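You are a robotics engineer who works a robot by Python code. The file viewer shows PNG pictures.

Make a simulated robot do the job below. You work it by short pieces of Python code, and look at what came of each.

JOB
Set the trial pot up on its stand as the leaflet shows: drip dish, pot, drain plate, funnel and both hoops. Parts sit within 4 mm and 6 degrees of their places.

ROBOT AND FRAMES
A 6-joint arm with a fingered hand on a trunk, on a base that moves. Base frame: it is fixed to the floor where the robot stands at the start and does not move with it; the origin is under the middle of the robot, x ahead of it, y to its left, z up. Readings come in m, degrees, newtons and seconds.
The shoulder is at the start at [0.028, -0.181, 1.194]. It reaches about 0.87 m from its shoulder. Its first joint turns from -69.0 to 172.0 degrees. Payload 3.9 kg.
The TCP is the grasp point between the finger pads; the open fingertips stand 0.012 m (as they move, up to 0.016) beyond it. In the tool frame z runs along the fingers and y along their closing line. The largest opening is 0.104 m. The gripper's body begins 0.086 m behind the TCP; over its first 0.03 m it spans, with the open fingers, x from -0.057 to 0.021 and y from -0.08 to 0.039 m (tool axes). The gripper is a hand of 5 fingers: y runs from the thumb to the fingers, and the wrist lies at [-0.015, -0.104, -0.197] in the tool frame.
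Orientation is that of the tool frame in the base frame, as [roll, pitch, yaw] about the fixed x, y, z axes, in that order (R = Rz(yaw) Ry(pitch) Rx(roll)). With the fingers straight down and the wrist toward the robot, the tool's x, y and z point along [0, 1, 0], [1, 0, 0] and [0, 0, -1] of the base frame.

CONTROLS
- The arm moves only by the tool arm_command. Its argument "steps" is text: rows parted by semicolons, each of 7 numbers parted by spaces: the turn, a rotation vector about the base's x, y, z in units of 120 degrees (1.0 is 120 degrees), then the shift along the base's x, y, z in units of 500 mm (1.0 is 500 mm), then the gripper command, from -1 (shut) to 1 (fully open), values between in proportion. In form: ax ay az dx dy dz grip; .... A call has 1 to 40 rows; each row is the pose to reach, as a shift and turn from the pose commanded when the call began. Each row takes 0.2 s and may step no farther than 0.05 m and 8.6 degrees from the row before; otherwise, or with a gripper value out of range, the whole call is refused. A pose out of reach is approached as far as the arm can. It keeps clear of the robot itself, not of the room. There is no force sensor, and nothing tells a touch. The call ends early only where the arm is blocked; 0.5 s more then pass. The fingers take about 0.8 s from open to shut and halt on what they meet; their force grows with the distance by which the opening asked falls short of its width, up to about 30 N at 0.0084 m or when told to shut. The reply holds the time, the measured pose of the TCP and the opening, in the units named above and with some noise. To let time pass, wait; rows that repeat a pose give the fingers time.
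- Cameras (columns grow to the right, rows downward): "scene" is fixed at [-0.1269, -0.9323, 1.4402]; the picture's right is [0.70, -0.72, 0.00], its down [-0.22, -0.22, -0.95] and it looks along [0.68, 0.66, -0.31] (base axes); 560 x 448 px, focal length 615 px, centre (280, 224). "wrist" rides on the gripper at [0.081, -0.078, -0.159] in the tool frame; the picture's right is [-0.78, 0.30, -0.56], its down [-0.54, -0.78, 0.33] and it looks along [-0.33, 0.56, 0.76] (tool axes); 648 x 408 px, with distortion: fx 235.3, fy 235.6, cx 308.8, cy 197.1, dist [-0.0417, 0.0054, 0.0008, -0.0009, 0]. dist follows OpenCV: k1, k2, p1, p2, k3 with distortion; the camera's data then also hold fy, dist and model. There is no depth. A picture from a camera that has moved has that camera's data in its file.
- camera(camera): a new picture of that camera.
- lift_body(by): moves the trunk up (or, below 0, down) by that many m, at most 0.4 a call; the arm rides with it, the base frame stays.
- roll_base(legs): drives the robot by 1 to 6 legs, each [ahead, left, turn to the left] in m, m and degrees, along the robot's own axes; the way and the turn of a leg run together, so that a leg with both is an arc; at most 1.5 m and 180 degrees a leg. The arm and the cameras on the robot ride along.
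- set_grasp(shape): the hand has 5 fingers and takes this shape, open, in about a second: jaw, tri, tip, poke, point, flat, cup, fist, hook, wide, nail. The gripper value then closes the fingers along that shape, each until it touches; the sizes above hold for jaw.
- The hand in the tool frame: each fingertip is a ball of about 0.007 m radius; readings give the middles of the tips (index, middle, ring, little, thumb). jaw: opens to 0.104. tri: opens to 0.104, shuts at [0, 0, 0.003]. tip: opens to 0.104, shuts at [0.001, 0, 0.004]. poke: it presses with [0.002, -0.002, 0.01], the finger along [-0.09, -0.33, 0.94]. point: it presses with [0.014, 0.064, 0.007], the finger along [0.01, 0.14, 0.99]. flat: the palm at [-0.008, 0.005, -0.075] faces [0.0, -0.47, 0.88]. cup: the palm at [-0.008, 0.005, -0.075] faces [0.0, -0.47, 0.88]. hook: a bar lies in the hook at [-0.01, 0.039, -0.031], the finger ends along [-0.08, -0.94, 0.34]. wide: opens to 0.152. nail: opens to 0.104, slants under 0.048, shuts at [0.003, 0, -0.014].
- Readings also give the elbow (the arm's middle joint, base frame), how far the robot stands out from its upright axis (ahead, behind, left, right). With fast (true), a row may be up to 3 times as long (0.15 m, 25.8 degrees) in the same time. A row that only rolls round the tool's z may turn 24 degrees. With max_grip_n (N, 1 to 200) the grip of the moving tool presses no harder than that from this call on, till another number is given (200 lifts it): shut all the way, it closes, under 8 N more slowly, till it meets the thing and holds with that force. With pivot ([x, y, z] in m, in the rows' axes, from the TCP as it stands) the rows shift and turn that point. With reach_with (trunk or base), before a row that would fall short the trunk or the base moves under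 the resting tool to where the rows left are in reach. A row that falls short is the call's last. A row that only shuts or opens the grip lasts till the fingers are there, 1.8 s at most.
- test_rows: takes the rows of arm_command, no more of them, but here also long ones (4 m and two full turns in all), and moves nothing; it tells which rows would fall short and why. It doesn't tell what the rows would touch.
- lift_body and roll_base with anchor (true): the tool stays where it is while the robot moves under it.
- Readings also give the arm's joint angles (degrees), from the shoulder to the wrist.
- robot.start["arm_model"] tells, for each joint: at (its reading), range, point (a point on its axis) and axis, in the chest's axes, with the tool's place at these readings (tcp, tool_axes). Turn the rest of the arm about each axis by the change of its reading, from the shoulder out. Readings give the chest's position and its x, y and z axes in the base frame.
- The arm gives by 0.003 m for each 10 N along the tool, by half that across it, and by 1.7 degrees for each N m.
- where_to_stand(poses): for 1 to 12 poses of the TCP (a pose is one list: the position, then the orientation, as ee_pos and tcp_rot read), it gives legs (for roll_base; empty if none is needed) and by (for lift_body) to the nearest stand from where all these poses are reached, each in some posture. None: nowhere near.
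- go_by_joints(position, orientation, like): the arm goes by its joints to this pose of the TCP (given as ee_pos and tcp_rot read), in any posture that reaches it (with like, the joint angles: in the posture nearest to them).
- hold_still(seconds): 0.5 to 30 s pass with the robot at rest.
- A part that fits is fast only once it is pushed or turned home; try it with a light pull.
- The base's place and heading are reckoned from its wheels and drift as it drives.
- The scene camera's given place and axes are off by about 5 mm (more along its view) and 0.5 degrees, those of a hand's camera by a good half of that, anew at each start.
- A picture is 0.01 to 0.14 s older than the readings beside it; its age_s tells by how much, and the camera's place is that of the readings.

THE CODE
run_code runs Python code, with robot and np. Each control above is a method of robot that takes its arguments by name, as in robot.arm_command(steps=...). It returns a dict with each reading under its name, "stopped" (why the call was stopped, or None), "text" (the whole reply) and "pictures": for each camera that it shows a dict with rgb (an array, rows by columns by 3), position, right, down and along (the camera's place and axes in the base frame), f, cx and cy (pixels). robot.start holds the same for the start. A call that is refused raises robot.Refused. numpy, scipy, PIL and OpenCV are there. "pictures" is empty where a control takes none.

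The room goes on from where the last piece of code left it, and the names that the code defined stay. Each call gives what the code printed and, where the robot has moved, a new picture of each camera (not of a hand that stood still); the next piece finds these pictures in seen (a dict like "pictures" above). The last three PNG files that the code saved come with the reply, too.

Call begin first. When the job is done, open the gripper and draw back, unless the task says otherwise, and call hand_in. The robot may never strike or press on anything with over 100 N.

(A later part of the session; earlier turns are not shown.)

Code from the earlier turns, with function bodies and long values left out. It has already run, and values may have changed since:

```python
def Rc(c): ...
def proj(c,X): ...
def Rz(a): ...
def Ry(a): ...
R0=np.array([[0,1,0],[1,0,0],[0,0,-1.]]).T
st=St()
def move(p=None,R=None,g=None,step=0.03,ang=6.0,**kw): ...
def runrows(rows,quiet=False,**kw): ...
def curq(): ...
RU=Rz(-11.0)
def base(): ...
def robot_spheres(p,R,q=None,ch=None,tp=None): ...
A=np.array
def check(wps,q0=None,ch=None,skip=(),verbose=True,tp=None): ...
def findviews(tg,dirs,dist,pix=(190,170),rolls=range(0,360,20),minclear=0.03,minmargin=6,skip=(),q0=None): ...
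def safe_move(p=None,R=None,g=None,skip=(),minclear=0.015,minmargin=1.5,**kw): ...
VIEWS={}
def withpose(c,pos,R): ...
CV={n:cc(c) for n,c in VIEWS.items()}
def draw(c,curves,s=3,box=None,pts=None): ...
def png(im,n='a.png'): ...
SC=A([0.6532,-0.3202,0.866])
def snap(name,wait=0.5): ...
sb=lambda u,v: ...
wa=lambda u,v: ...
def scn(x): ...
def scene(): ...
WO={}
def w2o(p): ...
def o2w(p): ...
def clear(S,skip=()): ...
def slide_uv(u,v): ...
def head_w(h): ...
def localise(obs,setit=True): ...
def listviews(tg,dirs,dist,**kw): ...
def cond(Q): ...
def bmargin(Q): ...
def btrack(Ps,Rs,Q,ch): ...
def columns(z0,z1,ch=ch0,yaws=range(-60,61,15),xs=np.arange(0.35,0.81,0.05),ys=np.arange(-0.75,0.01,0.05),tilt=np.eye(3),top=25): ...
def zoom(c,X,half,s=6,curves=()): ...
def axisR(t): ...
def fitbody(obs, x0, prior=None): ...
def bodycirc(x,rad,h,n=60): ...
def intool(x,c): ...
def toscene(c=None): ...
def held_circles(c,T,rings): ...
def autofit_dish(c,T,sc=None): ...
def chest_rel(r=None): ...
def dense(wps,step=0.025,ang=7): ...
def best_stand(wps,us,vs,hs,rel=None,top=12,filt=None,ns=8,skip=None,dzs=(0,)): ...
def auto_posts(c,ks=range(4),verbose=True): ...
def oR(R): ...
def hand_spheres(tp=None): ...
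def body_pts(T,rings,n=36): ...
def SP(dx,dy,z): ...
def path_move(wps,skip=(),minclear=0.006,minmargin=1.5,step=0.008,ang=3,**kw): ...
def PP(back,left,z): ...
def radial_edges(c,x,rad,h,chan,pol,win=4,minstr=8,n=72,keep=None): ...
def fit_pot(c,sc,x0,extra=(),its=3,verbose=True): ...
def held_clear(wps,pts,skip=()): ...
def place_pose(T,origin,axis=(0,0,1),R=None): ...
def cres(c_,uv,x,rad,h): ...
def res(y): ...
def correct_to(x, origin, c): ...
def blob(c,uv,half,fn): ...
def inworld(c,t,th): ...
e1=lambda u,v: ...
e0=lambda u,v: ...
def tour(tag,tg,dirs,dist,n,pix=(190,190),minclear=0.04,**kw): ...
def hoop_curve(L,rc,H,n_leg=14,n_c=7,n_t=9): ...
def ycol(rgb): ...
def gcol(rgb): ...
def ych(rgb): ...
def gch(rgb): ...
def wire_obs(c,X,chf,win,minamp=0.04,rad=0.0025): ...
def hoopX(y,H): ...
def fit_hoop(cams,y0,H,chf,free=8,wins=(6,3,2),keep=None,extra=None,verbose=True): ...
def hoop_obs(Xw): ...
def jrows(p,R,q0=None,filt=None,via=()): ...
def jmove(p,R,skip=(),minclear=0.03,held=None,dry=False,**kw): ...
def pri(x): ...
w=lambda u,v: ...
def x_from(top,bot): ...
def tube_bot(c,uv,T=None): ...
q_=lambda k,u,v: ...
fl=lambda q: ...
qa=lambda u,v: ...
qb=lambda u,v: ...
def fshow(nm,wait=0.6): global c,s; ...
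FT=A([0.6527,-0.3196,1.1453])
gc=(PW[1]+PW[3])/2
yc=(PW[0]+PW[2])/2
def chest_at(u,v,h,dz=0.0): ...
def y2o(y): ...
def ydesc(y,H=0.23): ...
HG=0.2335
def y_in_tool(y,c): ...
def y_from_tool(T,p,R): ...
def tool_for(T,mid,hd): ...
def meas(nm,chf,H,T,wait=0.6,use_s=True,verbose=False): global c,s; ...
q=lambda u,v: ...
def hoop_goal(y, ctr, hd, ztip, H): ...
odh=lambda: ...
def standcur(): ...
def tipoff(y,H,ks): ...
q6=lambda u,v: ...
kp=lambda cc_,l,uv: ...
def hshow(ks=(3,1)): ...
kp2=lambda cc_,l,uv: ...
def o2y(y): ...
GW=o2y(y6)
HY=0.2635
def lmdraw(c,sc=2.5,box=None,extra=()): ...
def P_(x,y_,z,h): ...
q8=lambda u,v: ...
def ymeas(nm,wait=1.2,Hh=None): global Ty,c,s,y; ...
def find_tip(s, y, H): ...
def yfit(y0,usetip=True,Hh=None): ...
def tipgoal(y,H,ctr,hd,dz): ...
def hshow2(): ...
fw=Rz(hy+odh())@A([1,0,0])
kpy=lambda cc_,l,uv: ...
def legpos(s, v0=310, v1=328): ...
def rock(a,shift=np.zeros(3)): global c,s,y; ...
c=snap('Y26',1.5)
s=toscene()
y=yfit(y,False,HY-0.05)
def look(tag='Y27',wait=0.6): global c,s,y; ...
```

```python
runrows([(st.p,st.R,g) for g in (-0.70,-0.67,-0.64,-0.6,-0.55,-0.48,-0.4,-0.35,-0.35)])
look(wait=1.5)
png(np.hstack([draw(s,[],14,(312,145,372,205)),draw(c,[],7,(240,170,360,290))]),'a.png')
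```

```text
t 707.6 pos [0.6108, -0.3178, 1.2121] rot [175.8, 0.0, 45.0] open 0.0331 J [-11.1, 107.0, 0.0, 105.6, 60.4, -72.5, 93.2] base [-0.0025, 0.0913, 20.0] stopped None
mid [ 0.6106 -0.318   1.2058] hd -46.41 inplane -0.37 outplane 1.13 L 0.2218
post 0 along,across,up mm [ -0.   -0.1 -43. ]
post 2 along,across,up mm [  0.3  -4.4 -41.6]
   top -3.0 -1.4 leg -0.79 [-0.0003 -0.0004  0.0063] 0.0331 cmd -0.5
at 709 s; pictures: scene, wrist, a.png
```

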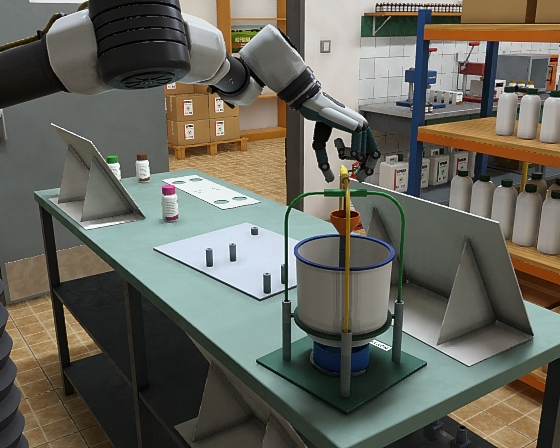

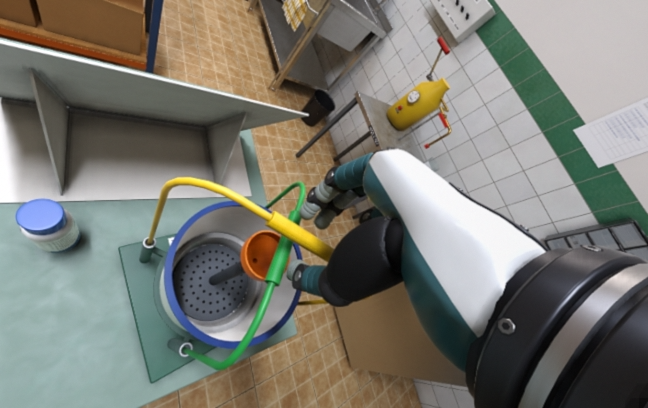

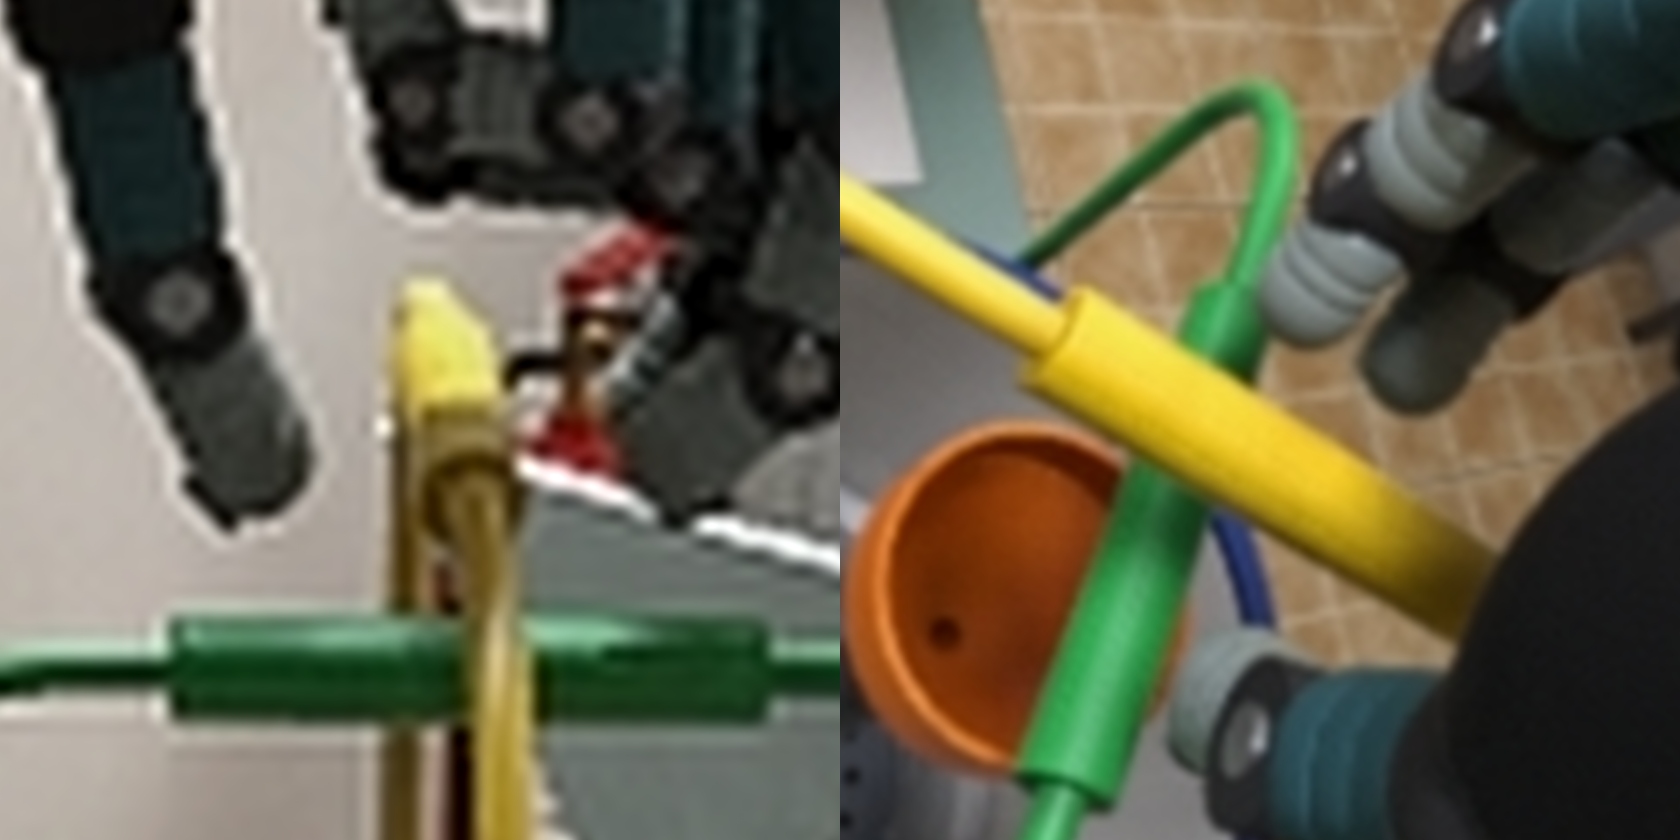

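```python
move(st.p+[0,0,0.03],step=0.005); move(st.p+[0,0,0.08],step=0.02)
look('Z0',1.0)
YW=o2y(y); WO['yellow']=hoop_obs(hoopX(YW,HY))
c0=c
names=['Z0']
for hh,dz in ((-25,0.0),(-5,0.0),(-70,0.0)):
    try:
        safe_move(w2o(yc)+[0,0,0.34],oR(Rz(hh)@Ry(-4)@R0),step=0.025,ang=5,minclear=0.05); nm='Z%d'%len(names); snap(nm); names.append(nm)
    except RuntimeError as e: print(hh,e)
cur=[hoopX(y,HY-0.04),hoopX(y2o(GW),HG-0.04)]+standcur()
ims=[draw(CV[n],cur,3,(80,170,360,408)) for n in names]
while len(ims)<4: ims.append(ims[0]*0)
png(np.vstack([np.hstack(ims[:2]),np.hstack(ims[2:4])]),'a.png')
```

```text
t 710.7 pos [0.6126, -0.3194, 1.2419] rot [175.8, -0.1, 44.9] open 0.0331 J [-8.5, 109.9, 0.0, 104.8, 64.4, -73.1, 91.1] base [-0.0026, 0.0913, 20.0] stopped None
t 712.2 pos [0.6116, -0.3194, 1.3217] rot [176.0, -0.2, 44.9] open 0.0333 J [-5.6, 121.4, 0.0, 100.2, 78.1, -71.3, 85.1] base [-0.0026, 0.0913, 20.0] stopped None
mid [ 0.6117 -0.3181  1.2069] hd -45.92 inplane -0.16 outplane 0.55 L 0.2218
post 0 along,across,up mm [ -0.2   0.8 -41.4]
post 2 along,across,up mm [  0.1  -1.6 -40.9]
   top -2.2 -0.8 leg -0.76 [ 0.0004 -0.0086  0.1146] 0.0333 cmd -0.5
margin 27 maxstep 5 clear (0.098, 'yellow') end [  4. 111.   0.  99.  77. -66.  58.]
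t 714.5 pos [0.6117, -0.3186, 1.324] rot [176.1, 0.0, 67.1] open 0.0333 J [5.2, 110.0, 0.0, 100.3, 76.2, -67.9, 58.9] base [-0.0025, 0.0913, 20.0] stopped None
margin 38 maxstep 6 clear (0.099, 'yellow') end [ 10. 105.   0.  95.  86. -63.  31.]
t 716.1 pos [0.6108, -0.3196, 1.3237] rot [175.9, 0.1, 87.3] open 0.0333 J [12.8, 103.4, 0.0, 96.6, 83.9, -65.4, 31.6] base [-0.0025, 0.0913, 20.0] stopped None
margin 12 maxstep 5 clear (0.099, 'yellow') end [-19. 135.   0.  92.  91. -75. 103.]
t 720.2 pos [0.6115, -0.3186, 1.325] rot [175.9, 0.1, 22.2] open 0.0333 J [-17.1, 134.1, 0.0, 93.4, 90.3, -75.7, 103.3] base [-0.0025, 0.0913, 20.0] stopped None
at 721 s; pictures: scene, wrist, a.png
```

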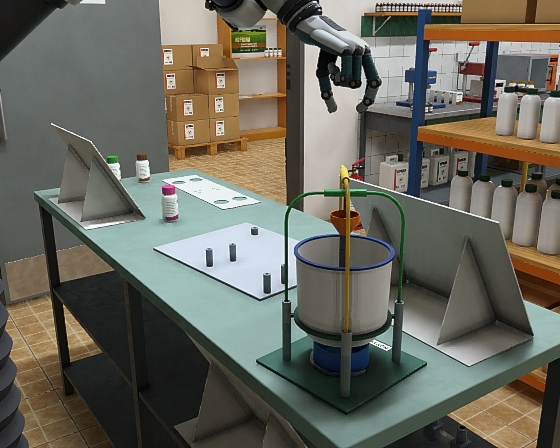

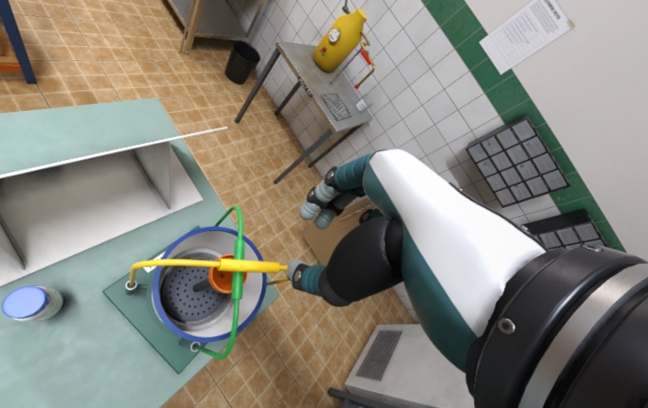

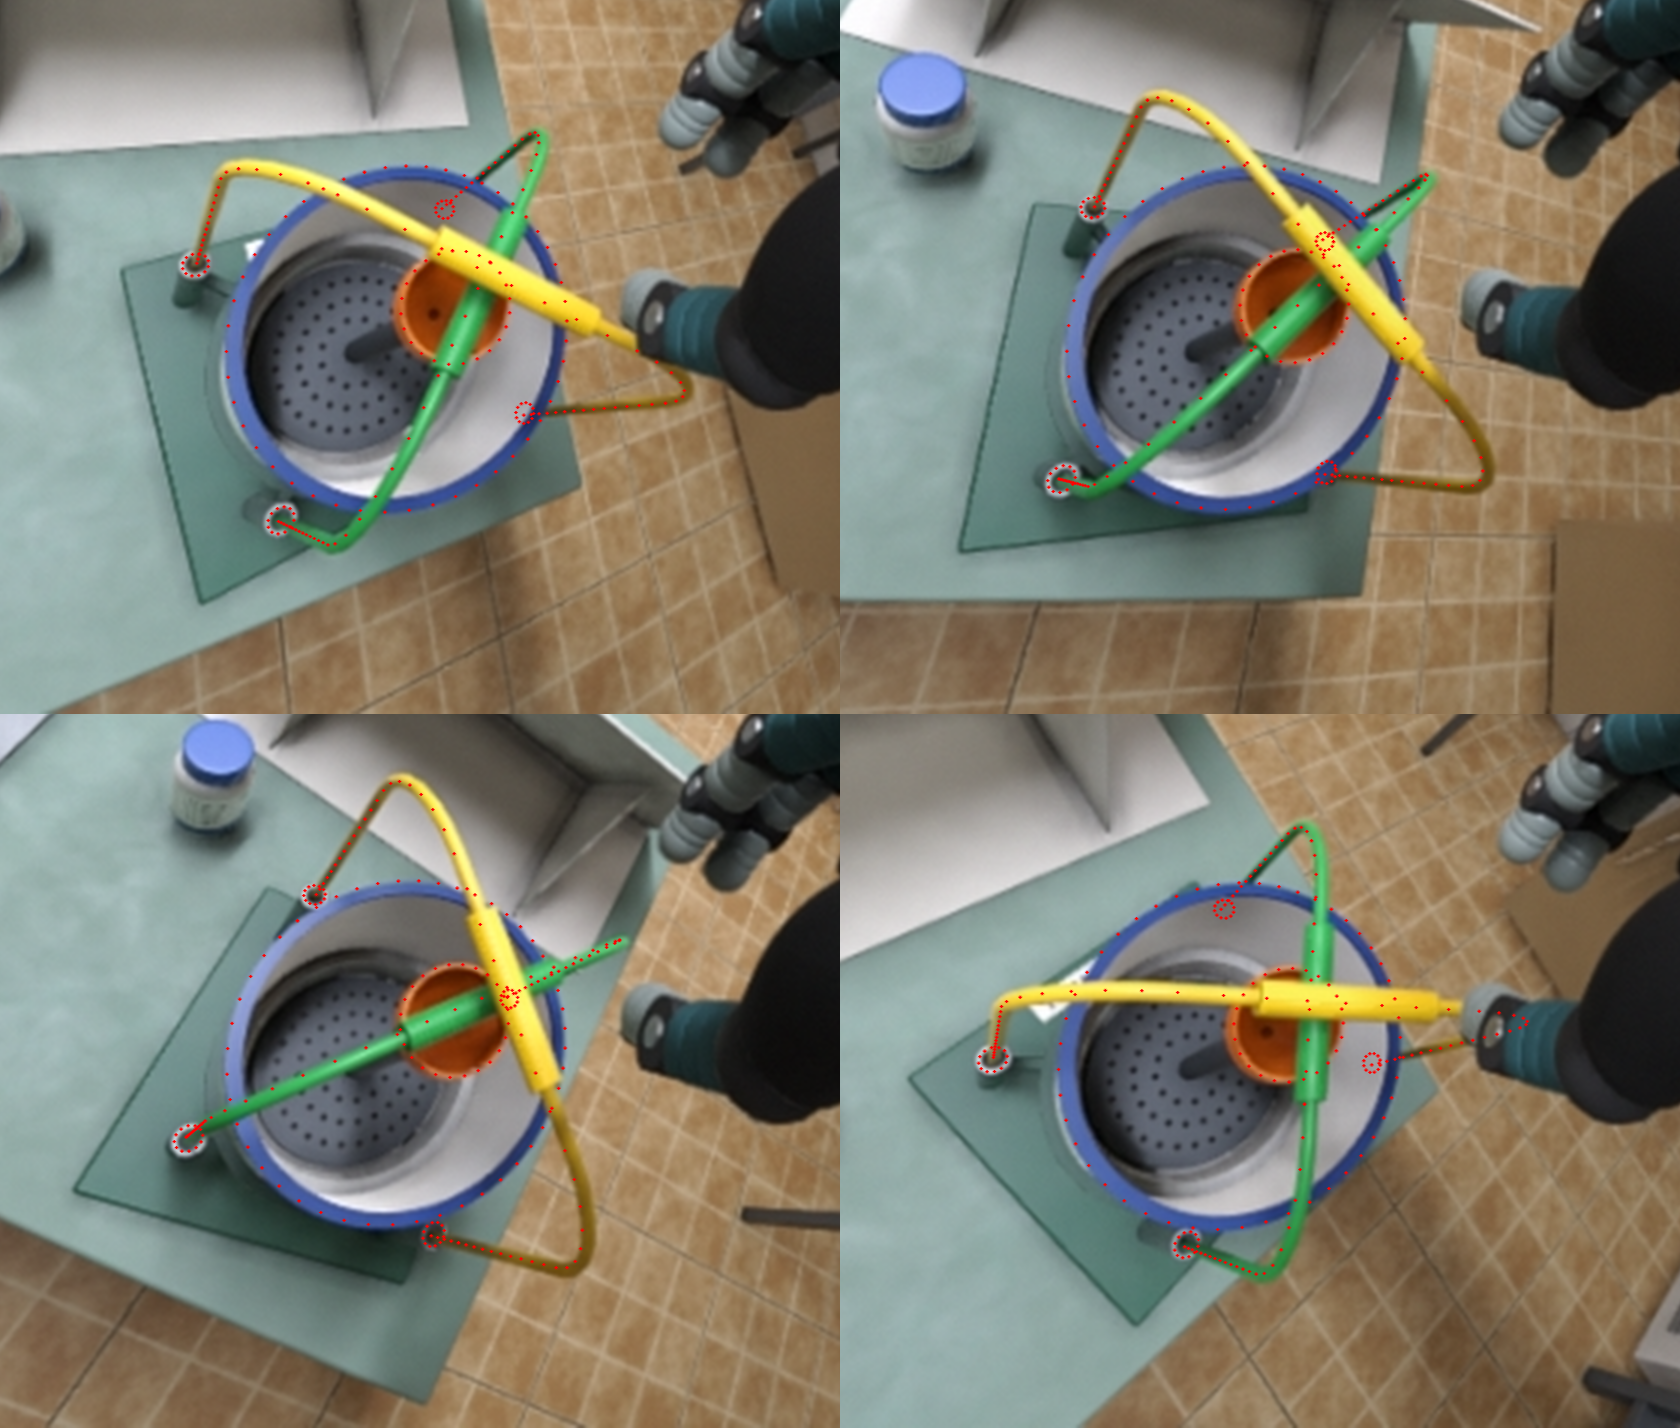

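```python
cams=[CV[n] for n in names]; s=toscene()
kk=lambda cc_,l,uv:(cc_['f']<400 and l[2]>-0.12) or (cc_['f']>400 and (l[0]<=0 or uv[1]<207))
yF=fit_hoop(cams+[s],y,HY-0.05,ych,free=6,wins=(4,2),keep=kk); ydesc(yF); tipoff(yF,HY,(0,2)); print('yellow top off mm',((yF[:3]-w2o(yc))*1000).round(1))
gF=fit_hoop(cams+[s],y2o(GW),HG-0.05,gch,free=6,wins=(4,2),keep=lambda cc_,l,uv:cc_['f']>400 or l[2]>-0.1); ydesc(gF); tipoff(gF,HG,(1,3)); print('green top off mm',((gF[:3]-w2o(gc))*1000).round(1))
och=[1,-0.3,-0.7]
x0=np.r_[w2o(FT),0,0]; ob=[]
for cc_ in cams+[s]:
    ob+=[(cc_,uv,0.025,0) for uv in radial_edges(cc_,x0,0.025,0,och,-1,win=2.5,minstr=12,keep=(lambda X,p,cc_=cc_:(X-x0[:3])[:2]@(cc_['position']-x0[:3])[:2]<0))]
xf,e=fitbody(ob,x0); print('funnel',((xf[:3]-w2o(np.r_[SC[:2],FT[2]]))*1000).round(1),np.degrees(xf[3:]).round(1),len(ob),np.median(np.abs(e)).round(2))
png(np.hstack([VIEWS['B0']['rgb'],VIEWS['B1']['rgb']]),'b.png')
png(draw(s,[],5,(250,140,440,420)),'a.png')
```

```text
n [27, 31, 30, 19, 22] med 0.26
mid [ 0.611  -0.3179  1.21  ] hd -45.66 inplane 0.10 outplane 0.60 L 0.2218
post 0 along,across,up mm [ -1.7   0.7 -37.8]
post 2 along,across,up mm [ -1.3  -0.7 -38.3]
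yellow top off mm [ -2.7   1.3 225.4]
n [31, 24, 32, 32, 51] med 0.25
mid [ 0.6145 -0.3181  1.1786] hd 45.17 inplane -0.11 outplane -0.14 L 0.1976
post 1 along,across,up mm [  0.2  -1.7 -39.8]
post 3 along,across,up mm [  0.8  -0.2 -39.1]
green top off mm [  1.    1.1 194. ]
funnel [ 0.4 -0.   0.6] [-0.6  0.5] 110 0.25
at 721 s; pictures: b.png, a.png
```

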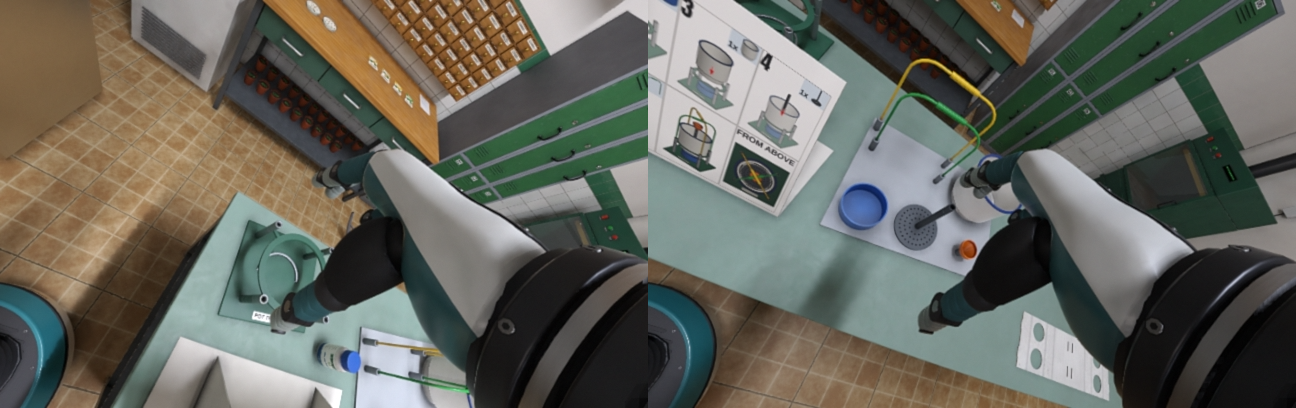

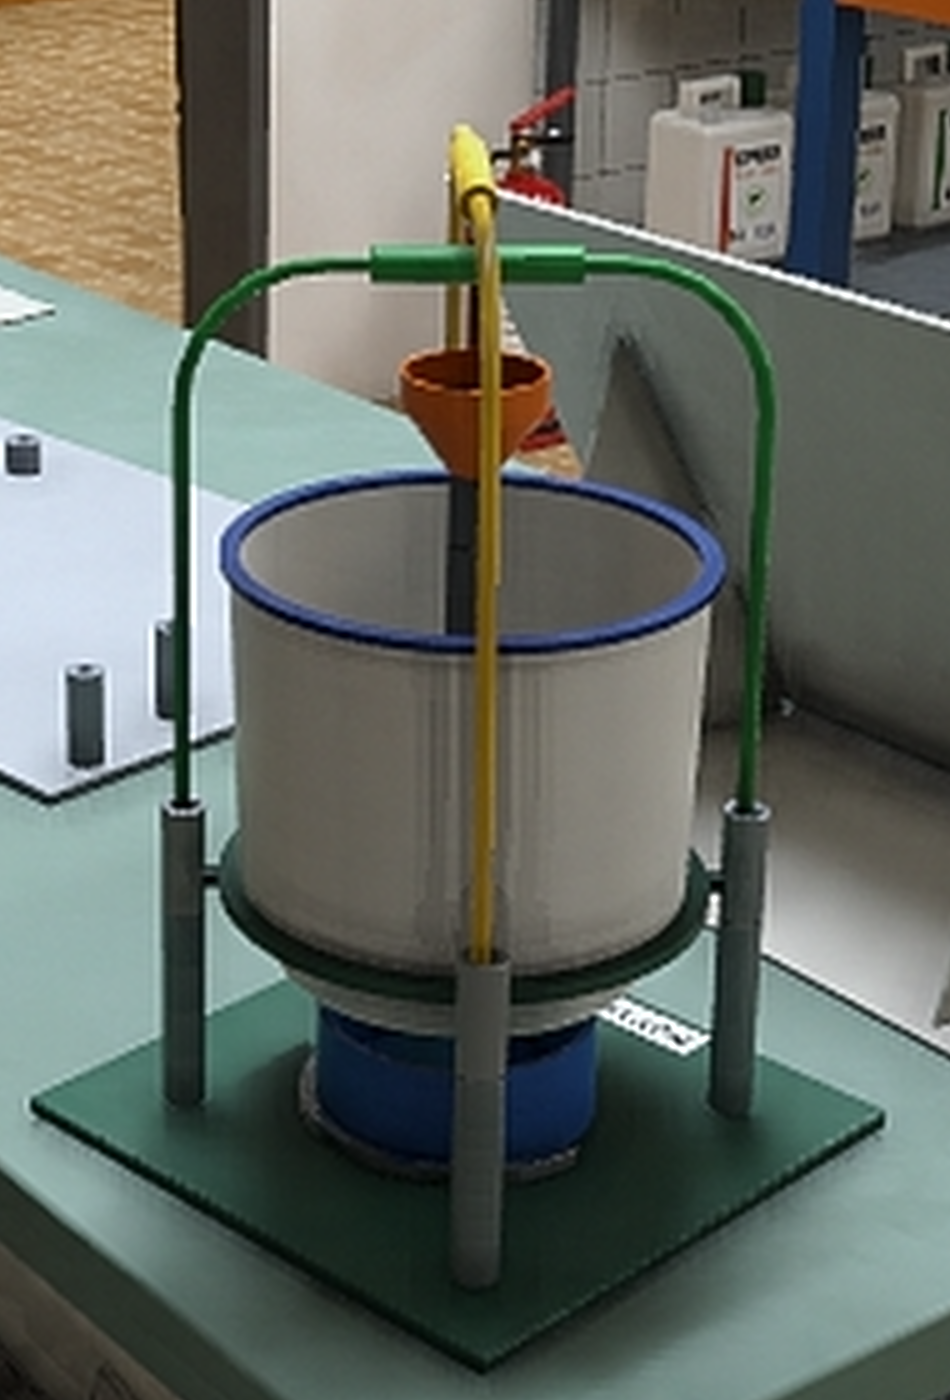

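```python
CAN=RU@A([0.02,0.74,0.08])
def sees(c_,X):
    d=X-c_['position']; uv=proj(c_,X)[0]; return d@c_['along']>0.45*np.linalg.norm(d) and 10<uv[0]<330 and 10<uv[1]<400,uv
old=[(n,sees(CV[n],CAN)[1].round()) for n in CV if sees(CV[n],CAN)[0]]; print(old)
safe_move(st.p+[0,0,0.04],oR(Rz(-40)@Ry(-8)@R0),g=0.6,step=0.025,ang=5,minclear=0.05)
for tp,hh,tl in [((0.62,0.0,1.38),30,35),((0.66,-0.05,1.38),35,35),((0.66,0.0,1.38),45,30),((0.66,-0.1,1.40),40,30),((0.7,0.05,1.38),50,25),((0.7,0.05,1.38),60,25)]:
    p=w2o(tp); R=oR(Rz(hh)@Ry(-tl)@R0)
    cc_=dict(c0); Rr=R@c0['Rt'].T; cc_=withpose(cc_,p+Rr@(c0['position']-c0['ee']),Rr@Rc(c0))
    print(tp,hh,tl,sees(cc_,w2o(CAN)),end=' ')
    try: jmove(p,R,dry=True,filt=fl)
    except RuntimeError as e: print(e)
```

```text
[('B1', array([311., 178.])), ('d0', array([305., 154.])), ('d1', array([313., 149.])), ('d2', array([321., 148.])), ('d3', array([327., 143.])), ('d4', array([327., 143.])), ('d5', array([323., 147.])), ('d6', array([294., 159.])), ('d7_0', array([294., 159.])), ('d7_1', array([294., 159.])), ('d7_2', array([294., 159.])), ('d8', array([324., 146.])), ('d9_0', array([324., 146.])), ('d9_1', array([324., 146.])), ('d9_2', array([324., 146.])), ('d9_3', array([324., 146.])), ('d9_4', array([324., 146.])), ('d9_5', array([324., 146.])), ('d9_6', array([324., 146.])), ('C0', array([176.,  46.])), ('P0', array([ 53., 204.])), ('Q6_1', array([267., 350.])), ('G9', array([ 14., 112.]))]
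margin 14 maxstep 4 clear (0.104, 'yellow') end [ -1. 121.   0.  99.  77. -69.  77.]
t 723.2 pos [0.612, -0.3197, 1.3626] rot [171.7, 0.0, 52.0] open 0.084 J [0.2, 120.8, 0.0, 100.7, 76.0, -70.3, 77.4] base [-0.0025, 0.0913, 20.0] stopped None
(0.62, 0.0, 1.38) 30 35 (np.False_, array([-7830.91123234,  3148.35266311])) jmove n 15 margin 16 cond 0.037 (0.14, 'yellow') [  1. 115.   0. 128.  34. -23.  83.] zmin 1.366
(0.66, -0.05, 1.38) 35 35 (np.False_, array([-4290.4263207 ,  1608.59979122])) jmove n 18 margin 25 cond 0.029 (0.137, 'yellow') [  2. 113.   0. 119.  66. -13.  48.] zmin 1.356
(0.66, 0.0, 1.38) 45 30 (np.False_, array([-383.77090653,  373.58977316])) jmove n 27 margin 22 cond 0.002 (0.143, 'yellow') [-12. 125.   0. 104.  15.  14. 101.] zmin 1.371
(0.66, -0.1, 1.4) 40 30 (np.False_, array([-559.66892528,  392.54337   ])) no ik
(0.7, 0.05, 1.38) 50 25 (np.False_, array([-205.62957959,  307.05159531])) jmove n 31 margin 2 cond 0.003 (0.143, 'yellow') [-24. 145.   0.  95.  47.  25.  83.] zmin 1.370
(0.7, 0.05, 1.38) 60 25 (np.False_, array([-97.98251968, 269.34801842])) jmove n 36 margin 2 cond 0.003 (0.142, 'yellow') [-29. 145.   0.  86.  42.  39.  83.] zmin 1.370
at 723 s; pictures: scene, wrist
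```

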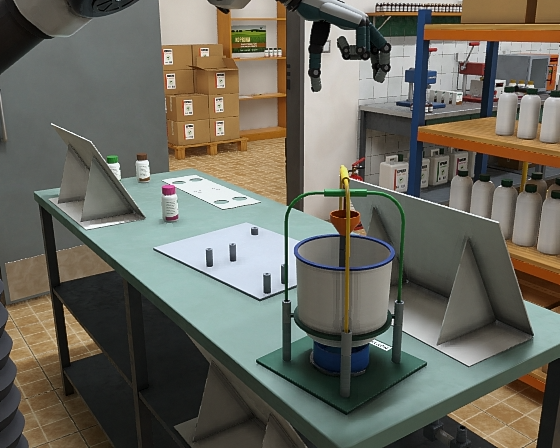

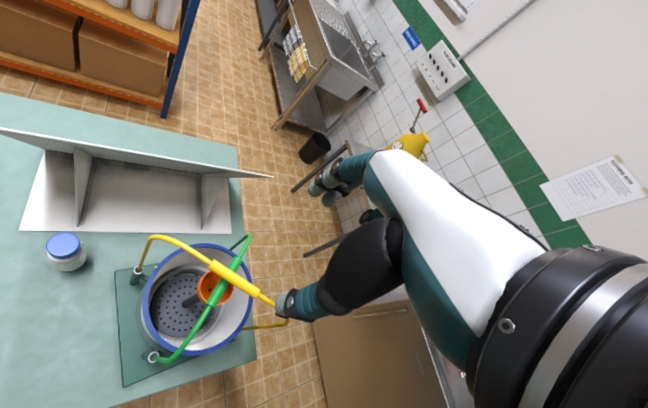

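```python
r=slide_uv(0.08,0.03)
r=head_w(68)
V=findviews(w2o(CAN),[(az,el) for az in (120,140,160,180,200) for el in (55,62,70)],1.5,pix=(120,230),minclear=0.08)
V.sort(key=lambda v:v['dq']); print([(v['az'],v['el'],v['ro'],round(v['dq']),v['p'].round(2)) for v in V[:6]])
for tl in (0,-10,-20):
  for hh in (20,40,55):
    p=st.p; R=oR(Rz(hh)@Ry(-tl)@R0); Rr=R@c0['Rt'].T; cc_=withpose(dict(c0),p+Rr@(c0['position']-c0['ee']),Rr@Rc(c0))
    print(tl,hh,sees(cc_,w2o(CAN))[1].round(),end=' '); check([(p,R,st.g)])
```

```text
t 725.1 pos [0.6496, -0.4154, 1.3623] rot [171.9, 0.0, 52.1] open 0.084 J [0.0, 120.8, 0.0, 100.5, 76.1, -70.1, 77.2] base [0.0386, -0.0032, 20.3] stopped None
t 728.0 pos [0.7456, 0.1976, 1.3636] rot [171.7, 0.1, 101.5] open 0.084 J [0.0, 120.8, 0.0, 100.6, 76.0, -70.1, 77.3] base [0.0338, -0.0046, 69.4] stopped None
[(140, 62, 320, 24, array([0.61, 0.2 , 1.22])), (140, 62, 300, 27, array([0.64, 0.22, 1.21])), (140, 62, 340, 36, array([0.57, 0.19, 1.23])), (140, 62, 280, 47, array([0.67, 0.26, 1.21])), (140, 55, 300, 50, array([0.76, 0.16, 1.11])), (140, 62, 0, 54, array([0.53, 0.19, 1.24]))]
0 20 [-134.  328.] margin 22 maxstep 5 clear (0.236, 'funnel') end [ -3. 125.   0.  91.  94. -63.  57.]
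0 40 [-70. 237.] margin 25 maxstep 7 clear (0.229, 'funnel') end [ -0. 122.   0.  87. 104. -58.  30.]
0 55 [-13. 190.] margin 24 maxstep 8 clear (0.223, 'funnel') end [ -2. 123.   0.  81. 120. -56.   6.]
-10 20 [-40. 261.] margin 14 maxstep 7 clear (0.24, 'funnel') end [-14. 133.   0.  76. 117. -65.  42.]
-10 40 [ -7. 191.] margin 14 maxstep 8 clear (0.235, 'funnel') end [-14. 133.   0.  72. 127. -62.  16.]
-10 55 [ 33. 151.] margin 14 maxstep 7 clear (0.234, 'funnel') end [-17. 133.   0.  65. 139. -64.  -6.]
-20 20 [ 18. 213.] margin 8 maxstep 8 clear (0.241, 'funnel') end [-28. 139.   0.  56. 137. -74.  27.]
-20 40 [ 38. 151.] margin 7 maxstep 8 clear (0.238, 'funnel') end [-30. 140.   0.  50. 145. -75.   3.]
-20 55 [ 68. 114.] margin 7 maxstep 7 clear (0.236, 'funnel') end [-34. 140.   0.  44. 152. -78. -15.]
at 728 s; pictures: scene, wrist
```

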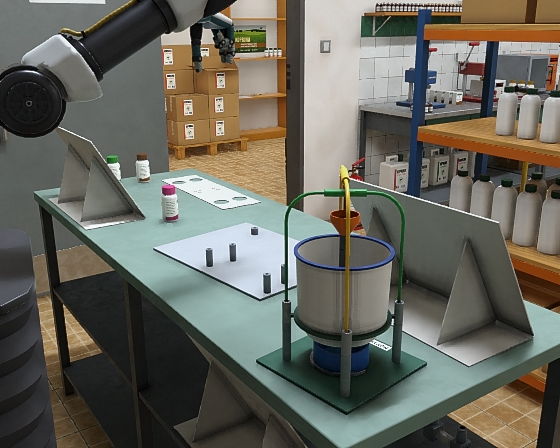

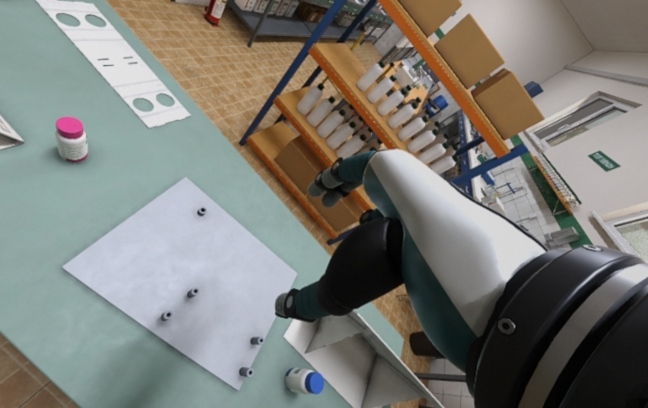

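```python
v=V[0]
safe_move(v['p'],v['R'],minclear=0.08,step=0.025,ang=5)
c=snap('can1')
png(np.hstack([draw(c,[],4,(20,130,220,330)),draw(CV['P0'],[],4,(0,104,200,304))]),'a.png')
png(draw(CV['G9'],[],5,(0,40,140,200)),'b.png')
```

```text
margin 26 maxstep 3 clear (0.207, 'funnel') end [  1. 106.   0. 108. 100. -78.  90.]
t 730.8 pos [0.6104, 0.2001, 1.2146] rot [-148.5, -7.9, 88.6] open 0.084 J [2.1, 105.7, 0.0, 108.8, 99.9, -79.0, 90.1] base [0.0338, -0.0046, 69.4] stopped None
at 731 s; pictures: scene, wrist, a.png, b.png
```

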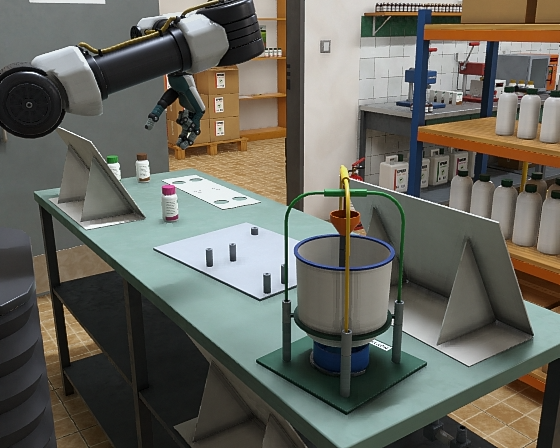

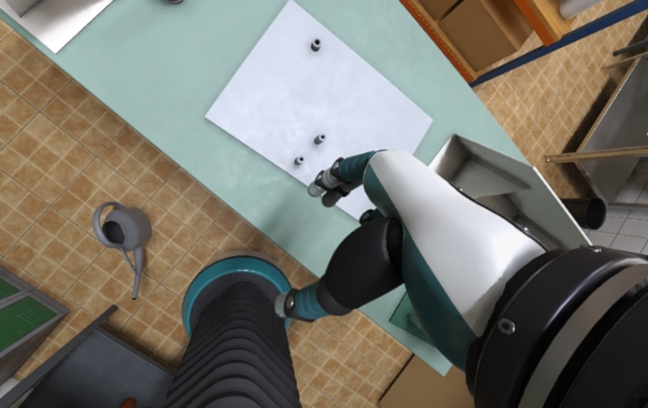

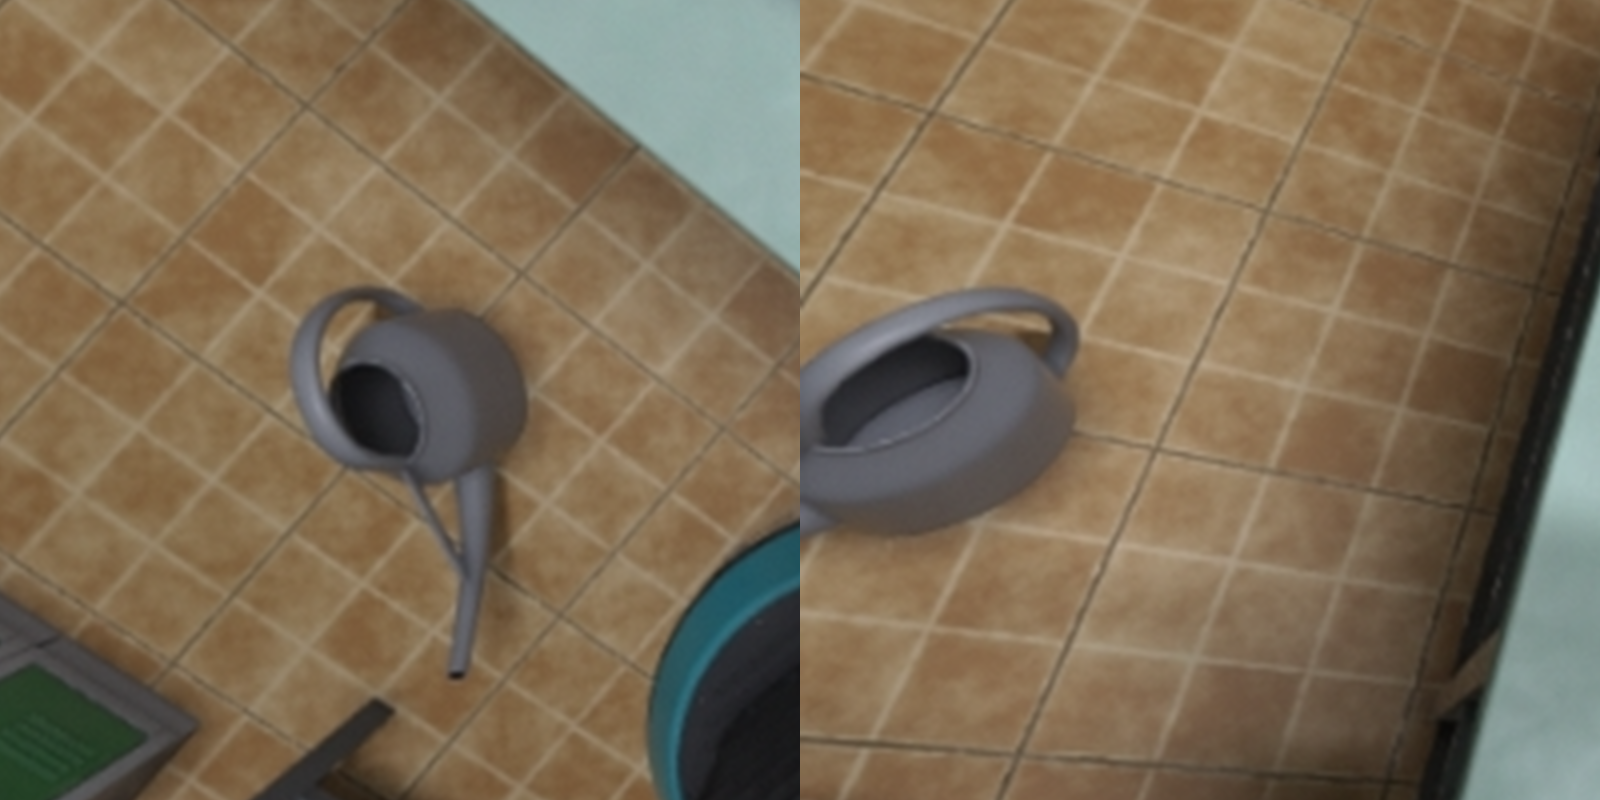

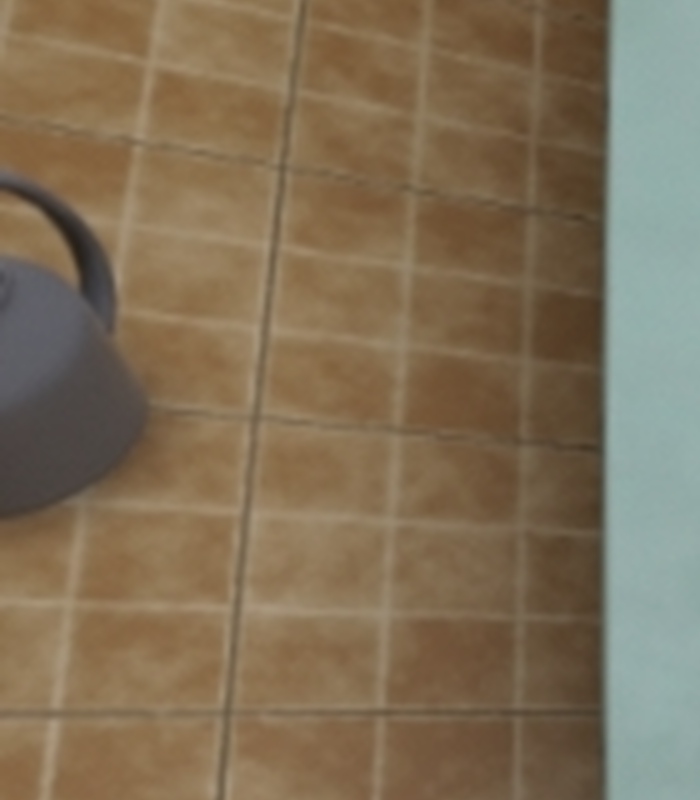

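```python
b=base(); Hh=Rz(b[2])
safe_move(np.r_[b[:2],0]+Hh@A([0.45,-0.50,1.33]),Hh@Rz(-45)@Ry(-4)@R0,g=1.0,minclear=0.08,step=0.025,ang=5)
s_prev=s
c=snap('end',5.0); s=toscene()
print(st.last['opening'],clear(robot_spheres(st.p,st.R,curq()))[:3],'leg',round(legpos(s),2))
png(np.hstack([draw(k,[],4,(250,140,440,420)) for k in (s_prev,s)]),'a.png')
png(np.hstack([robot.start['pictures']['scene']['rgb'],s['rgb']]),'b.png')
```

```text
margin 23 maxstep 4 clear (0.212, 'funnel') end [ -0. 124.   0. 112.  80. -64.  78.]
t 734.1 pos [0.6595, 0.2412, 1.3301] rot [176.0, -0.1, 114.2] open 0.0981 J [0.0, 123.9, 0.0, 112.9, 80.3, -64.1, 78.9] base [0.0338, -0.0046, 69.4] stopped None
0.0981 [(0.243, 'funnel'), (0.306, 'green'), (0.321, 'yellow')] leg -0.79
at 739 s; pictures: scene, wrist, a.png, b.png
```

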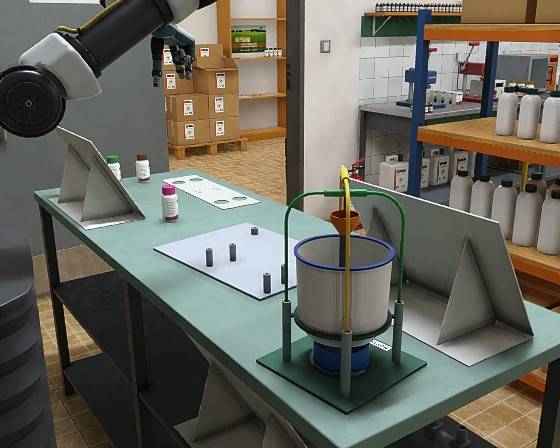

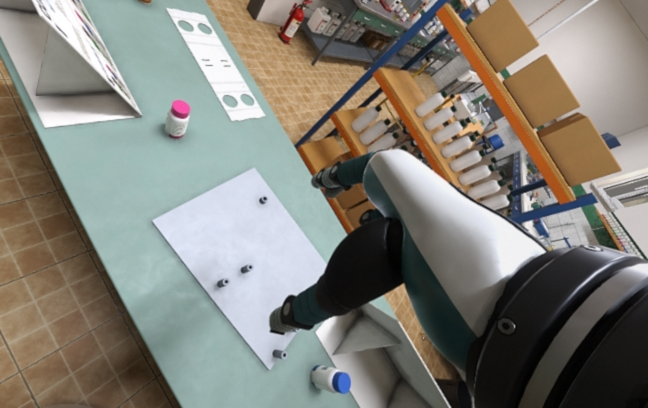

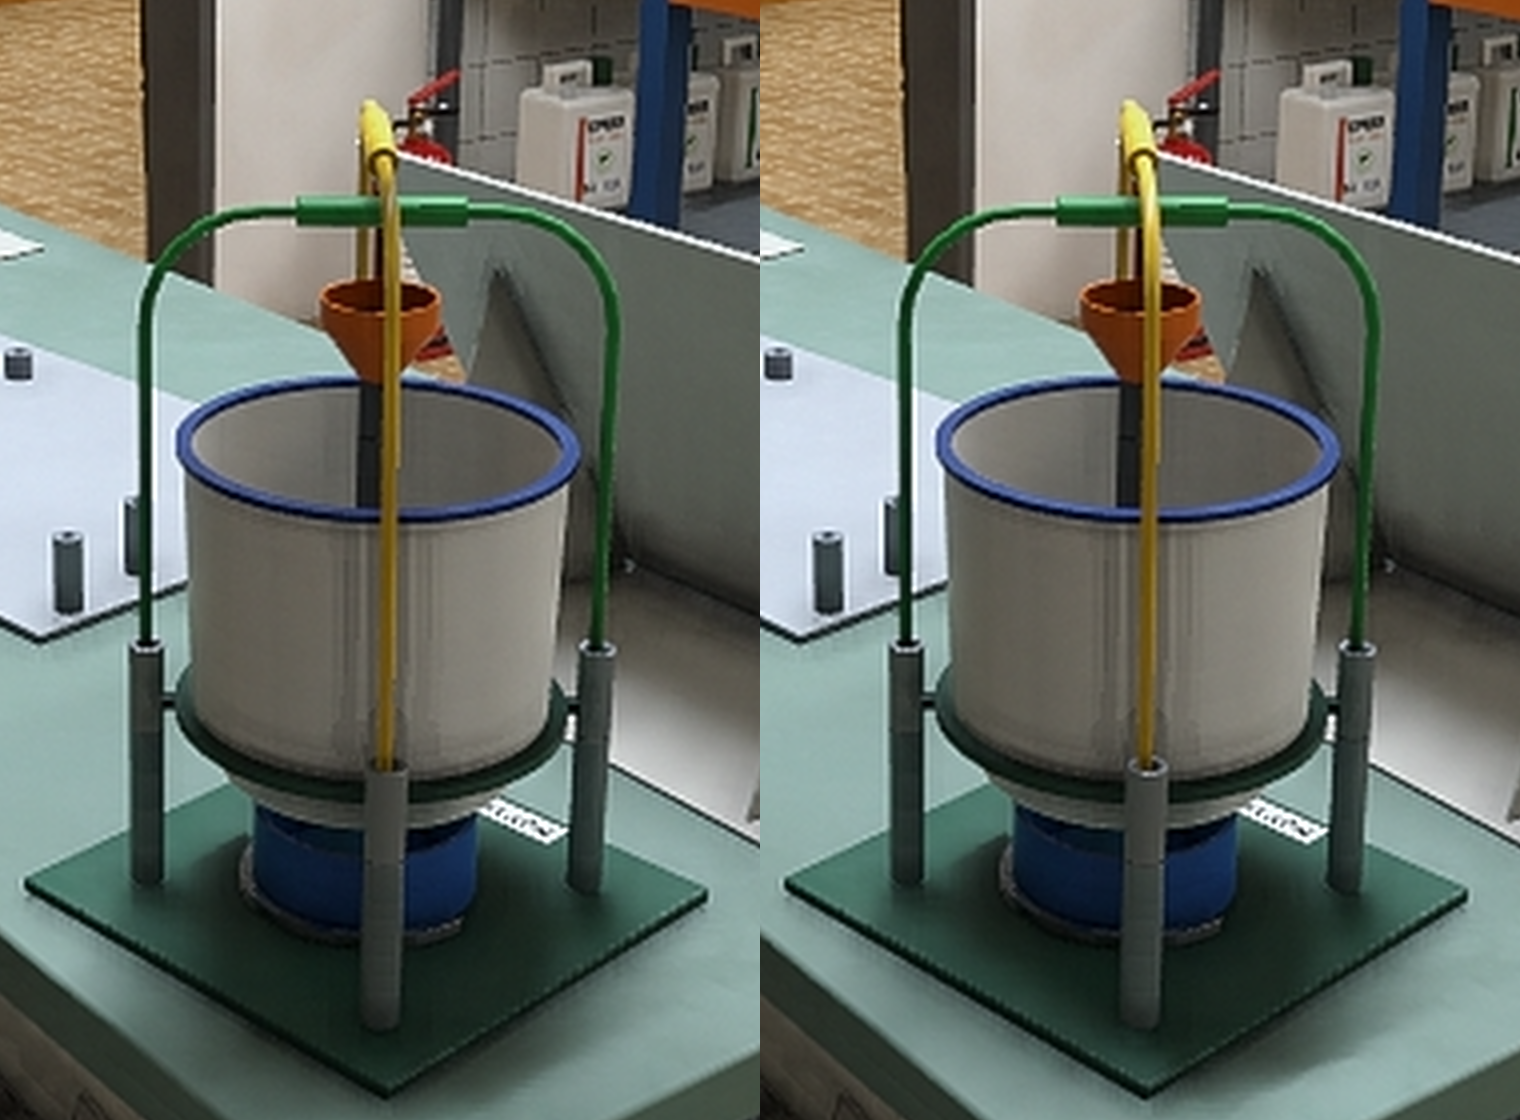

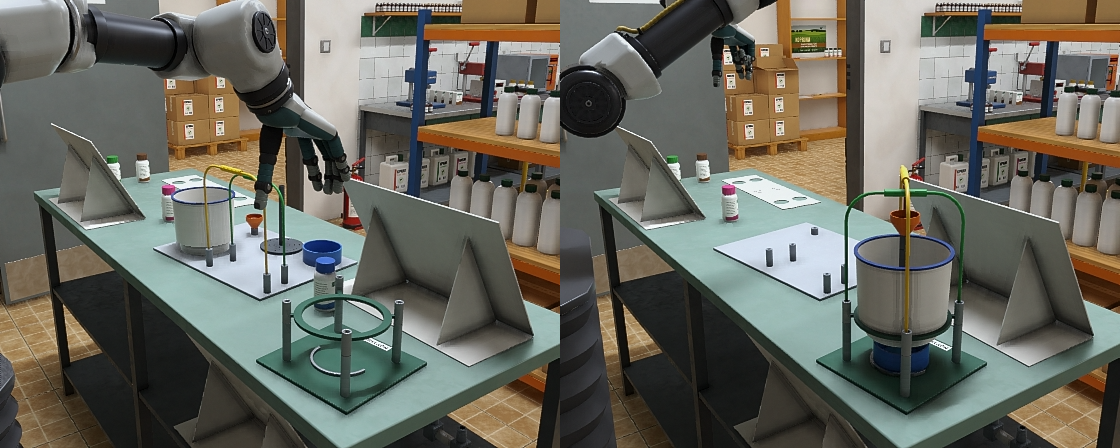

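Request:
hand_in()

```text
Handed in.
```

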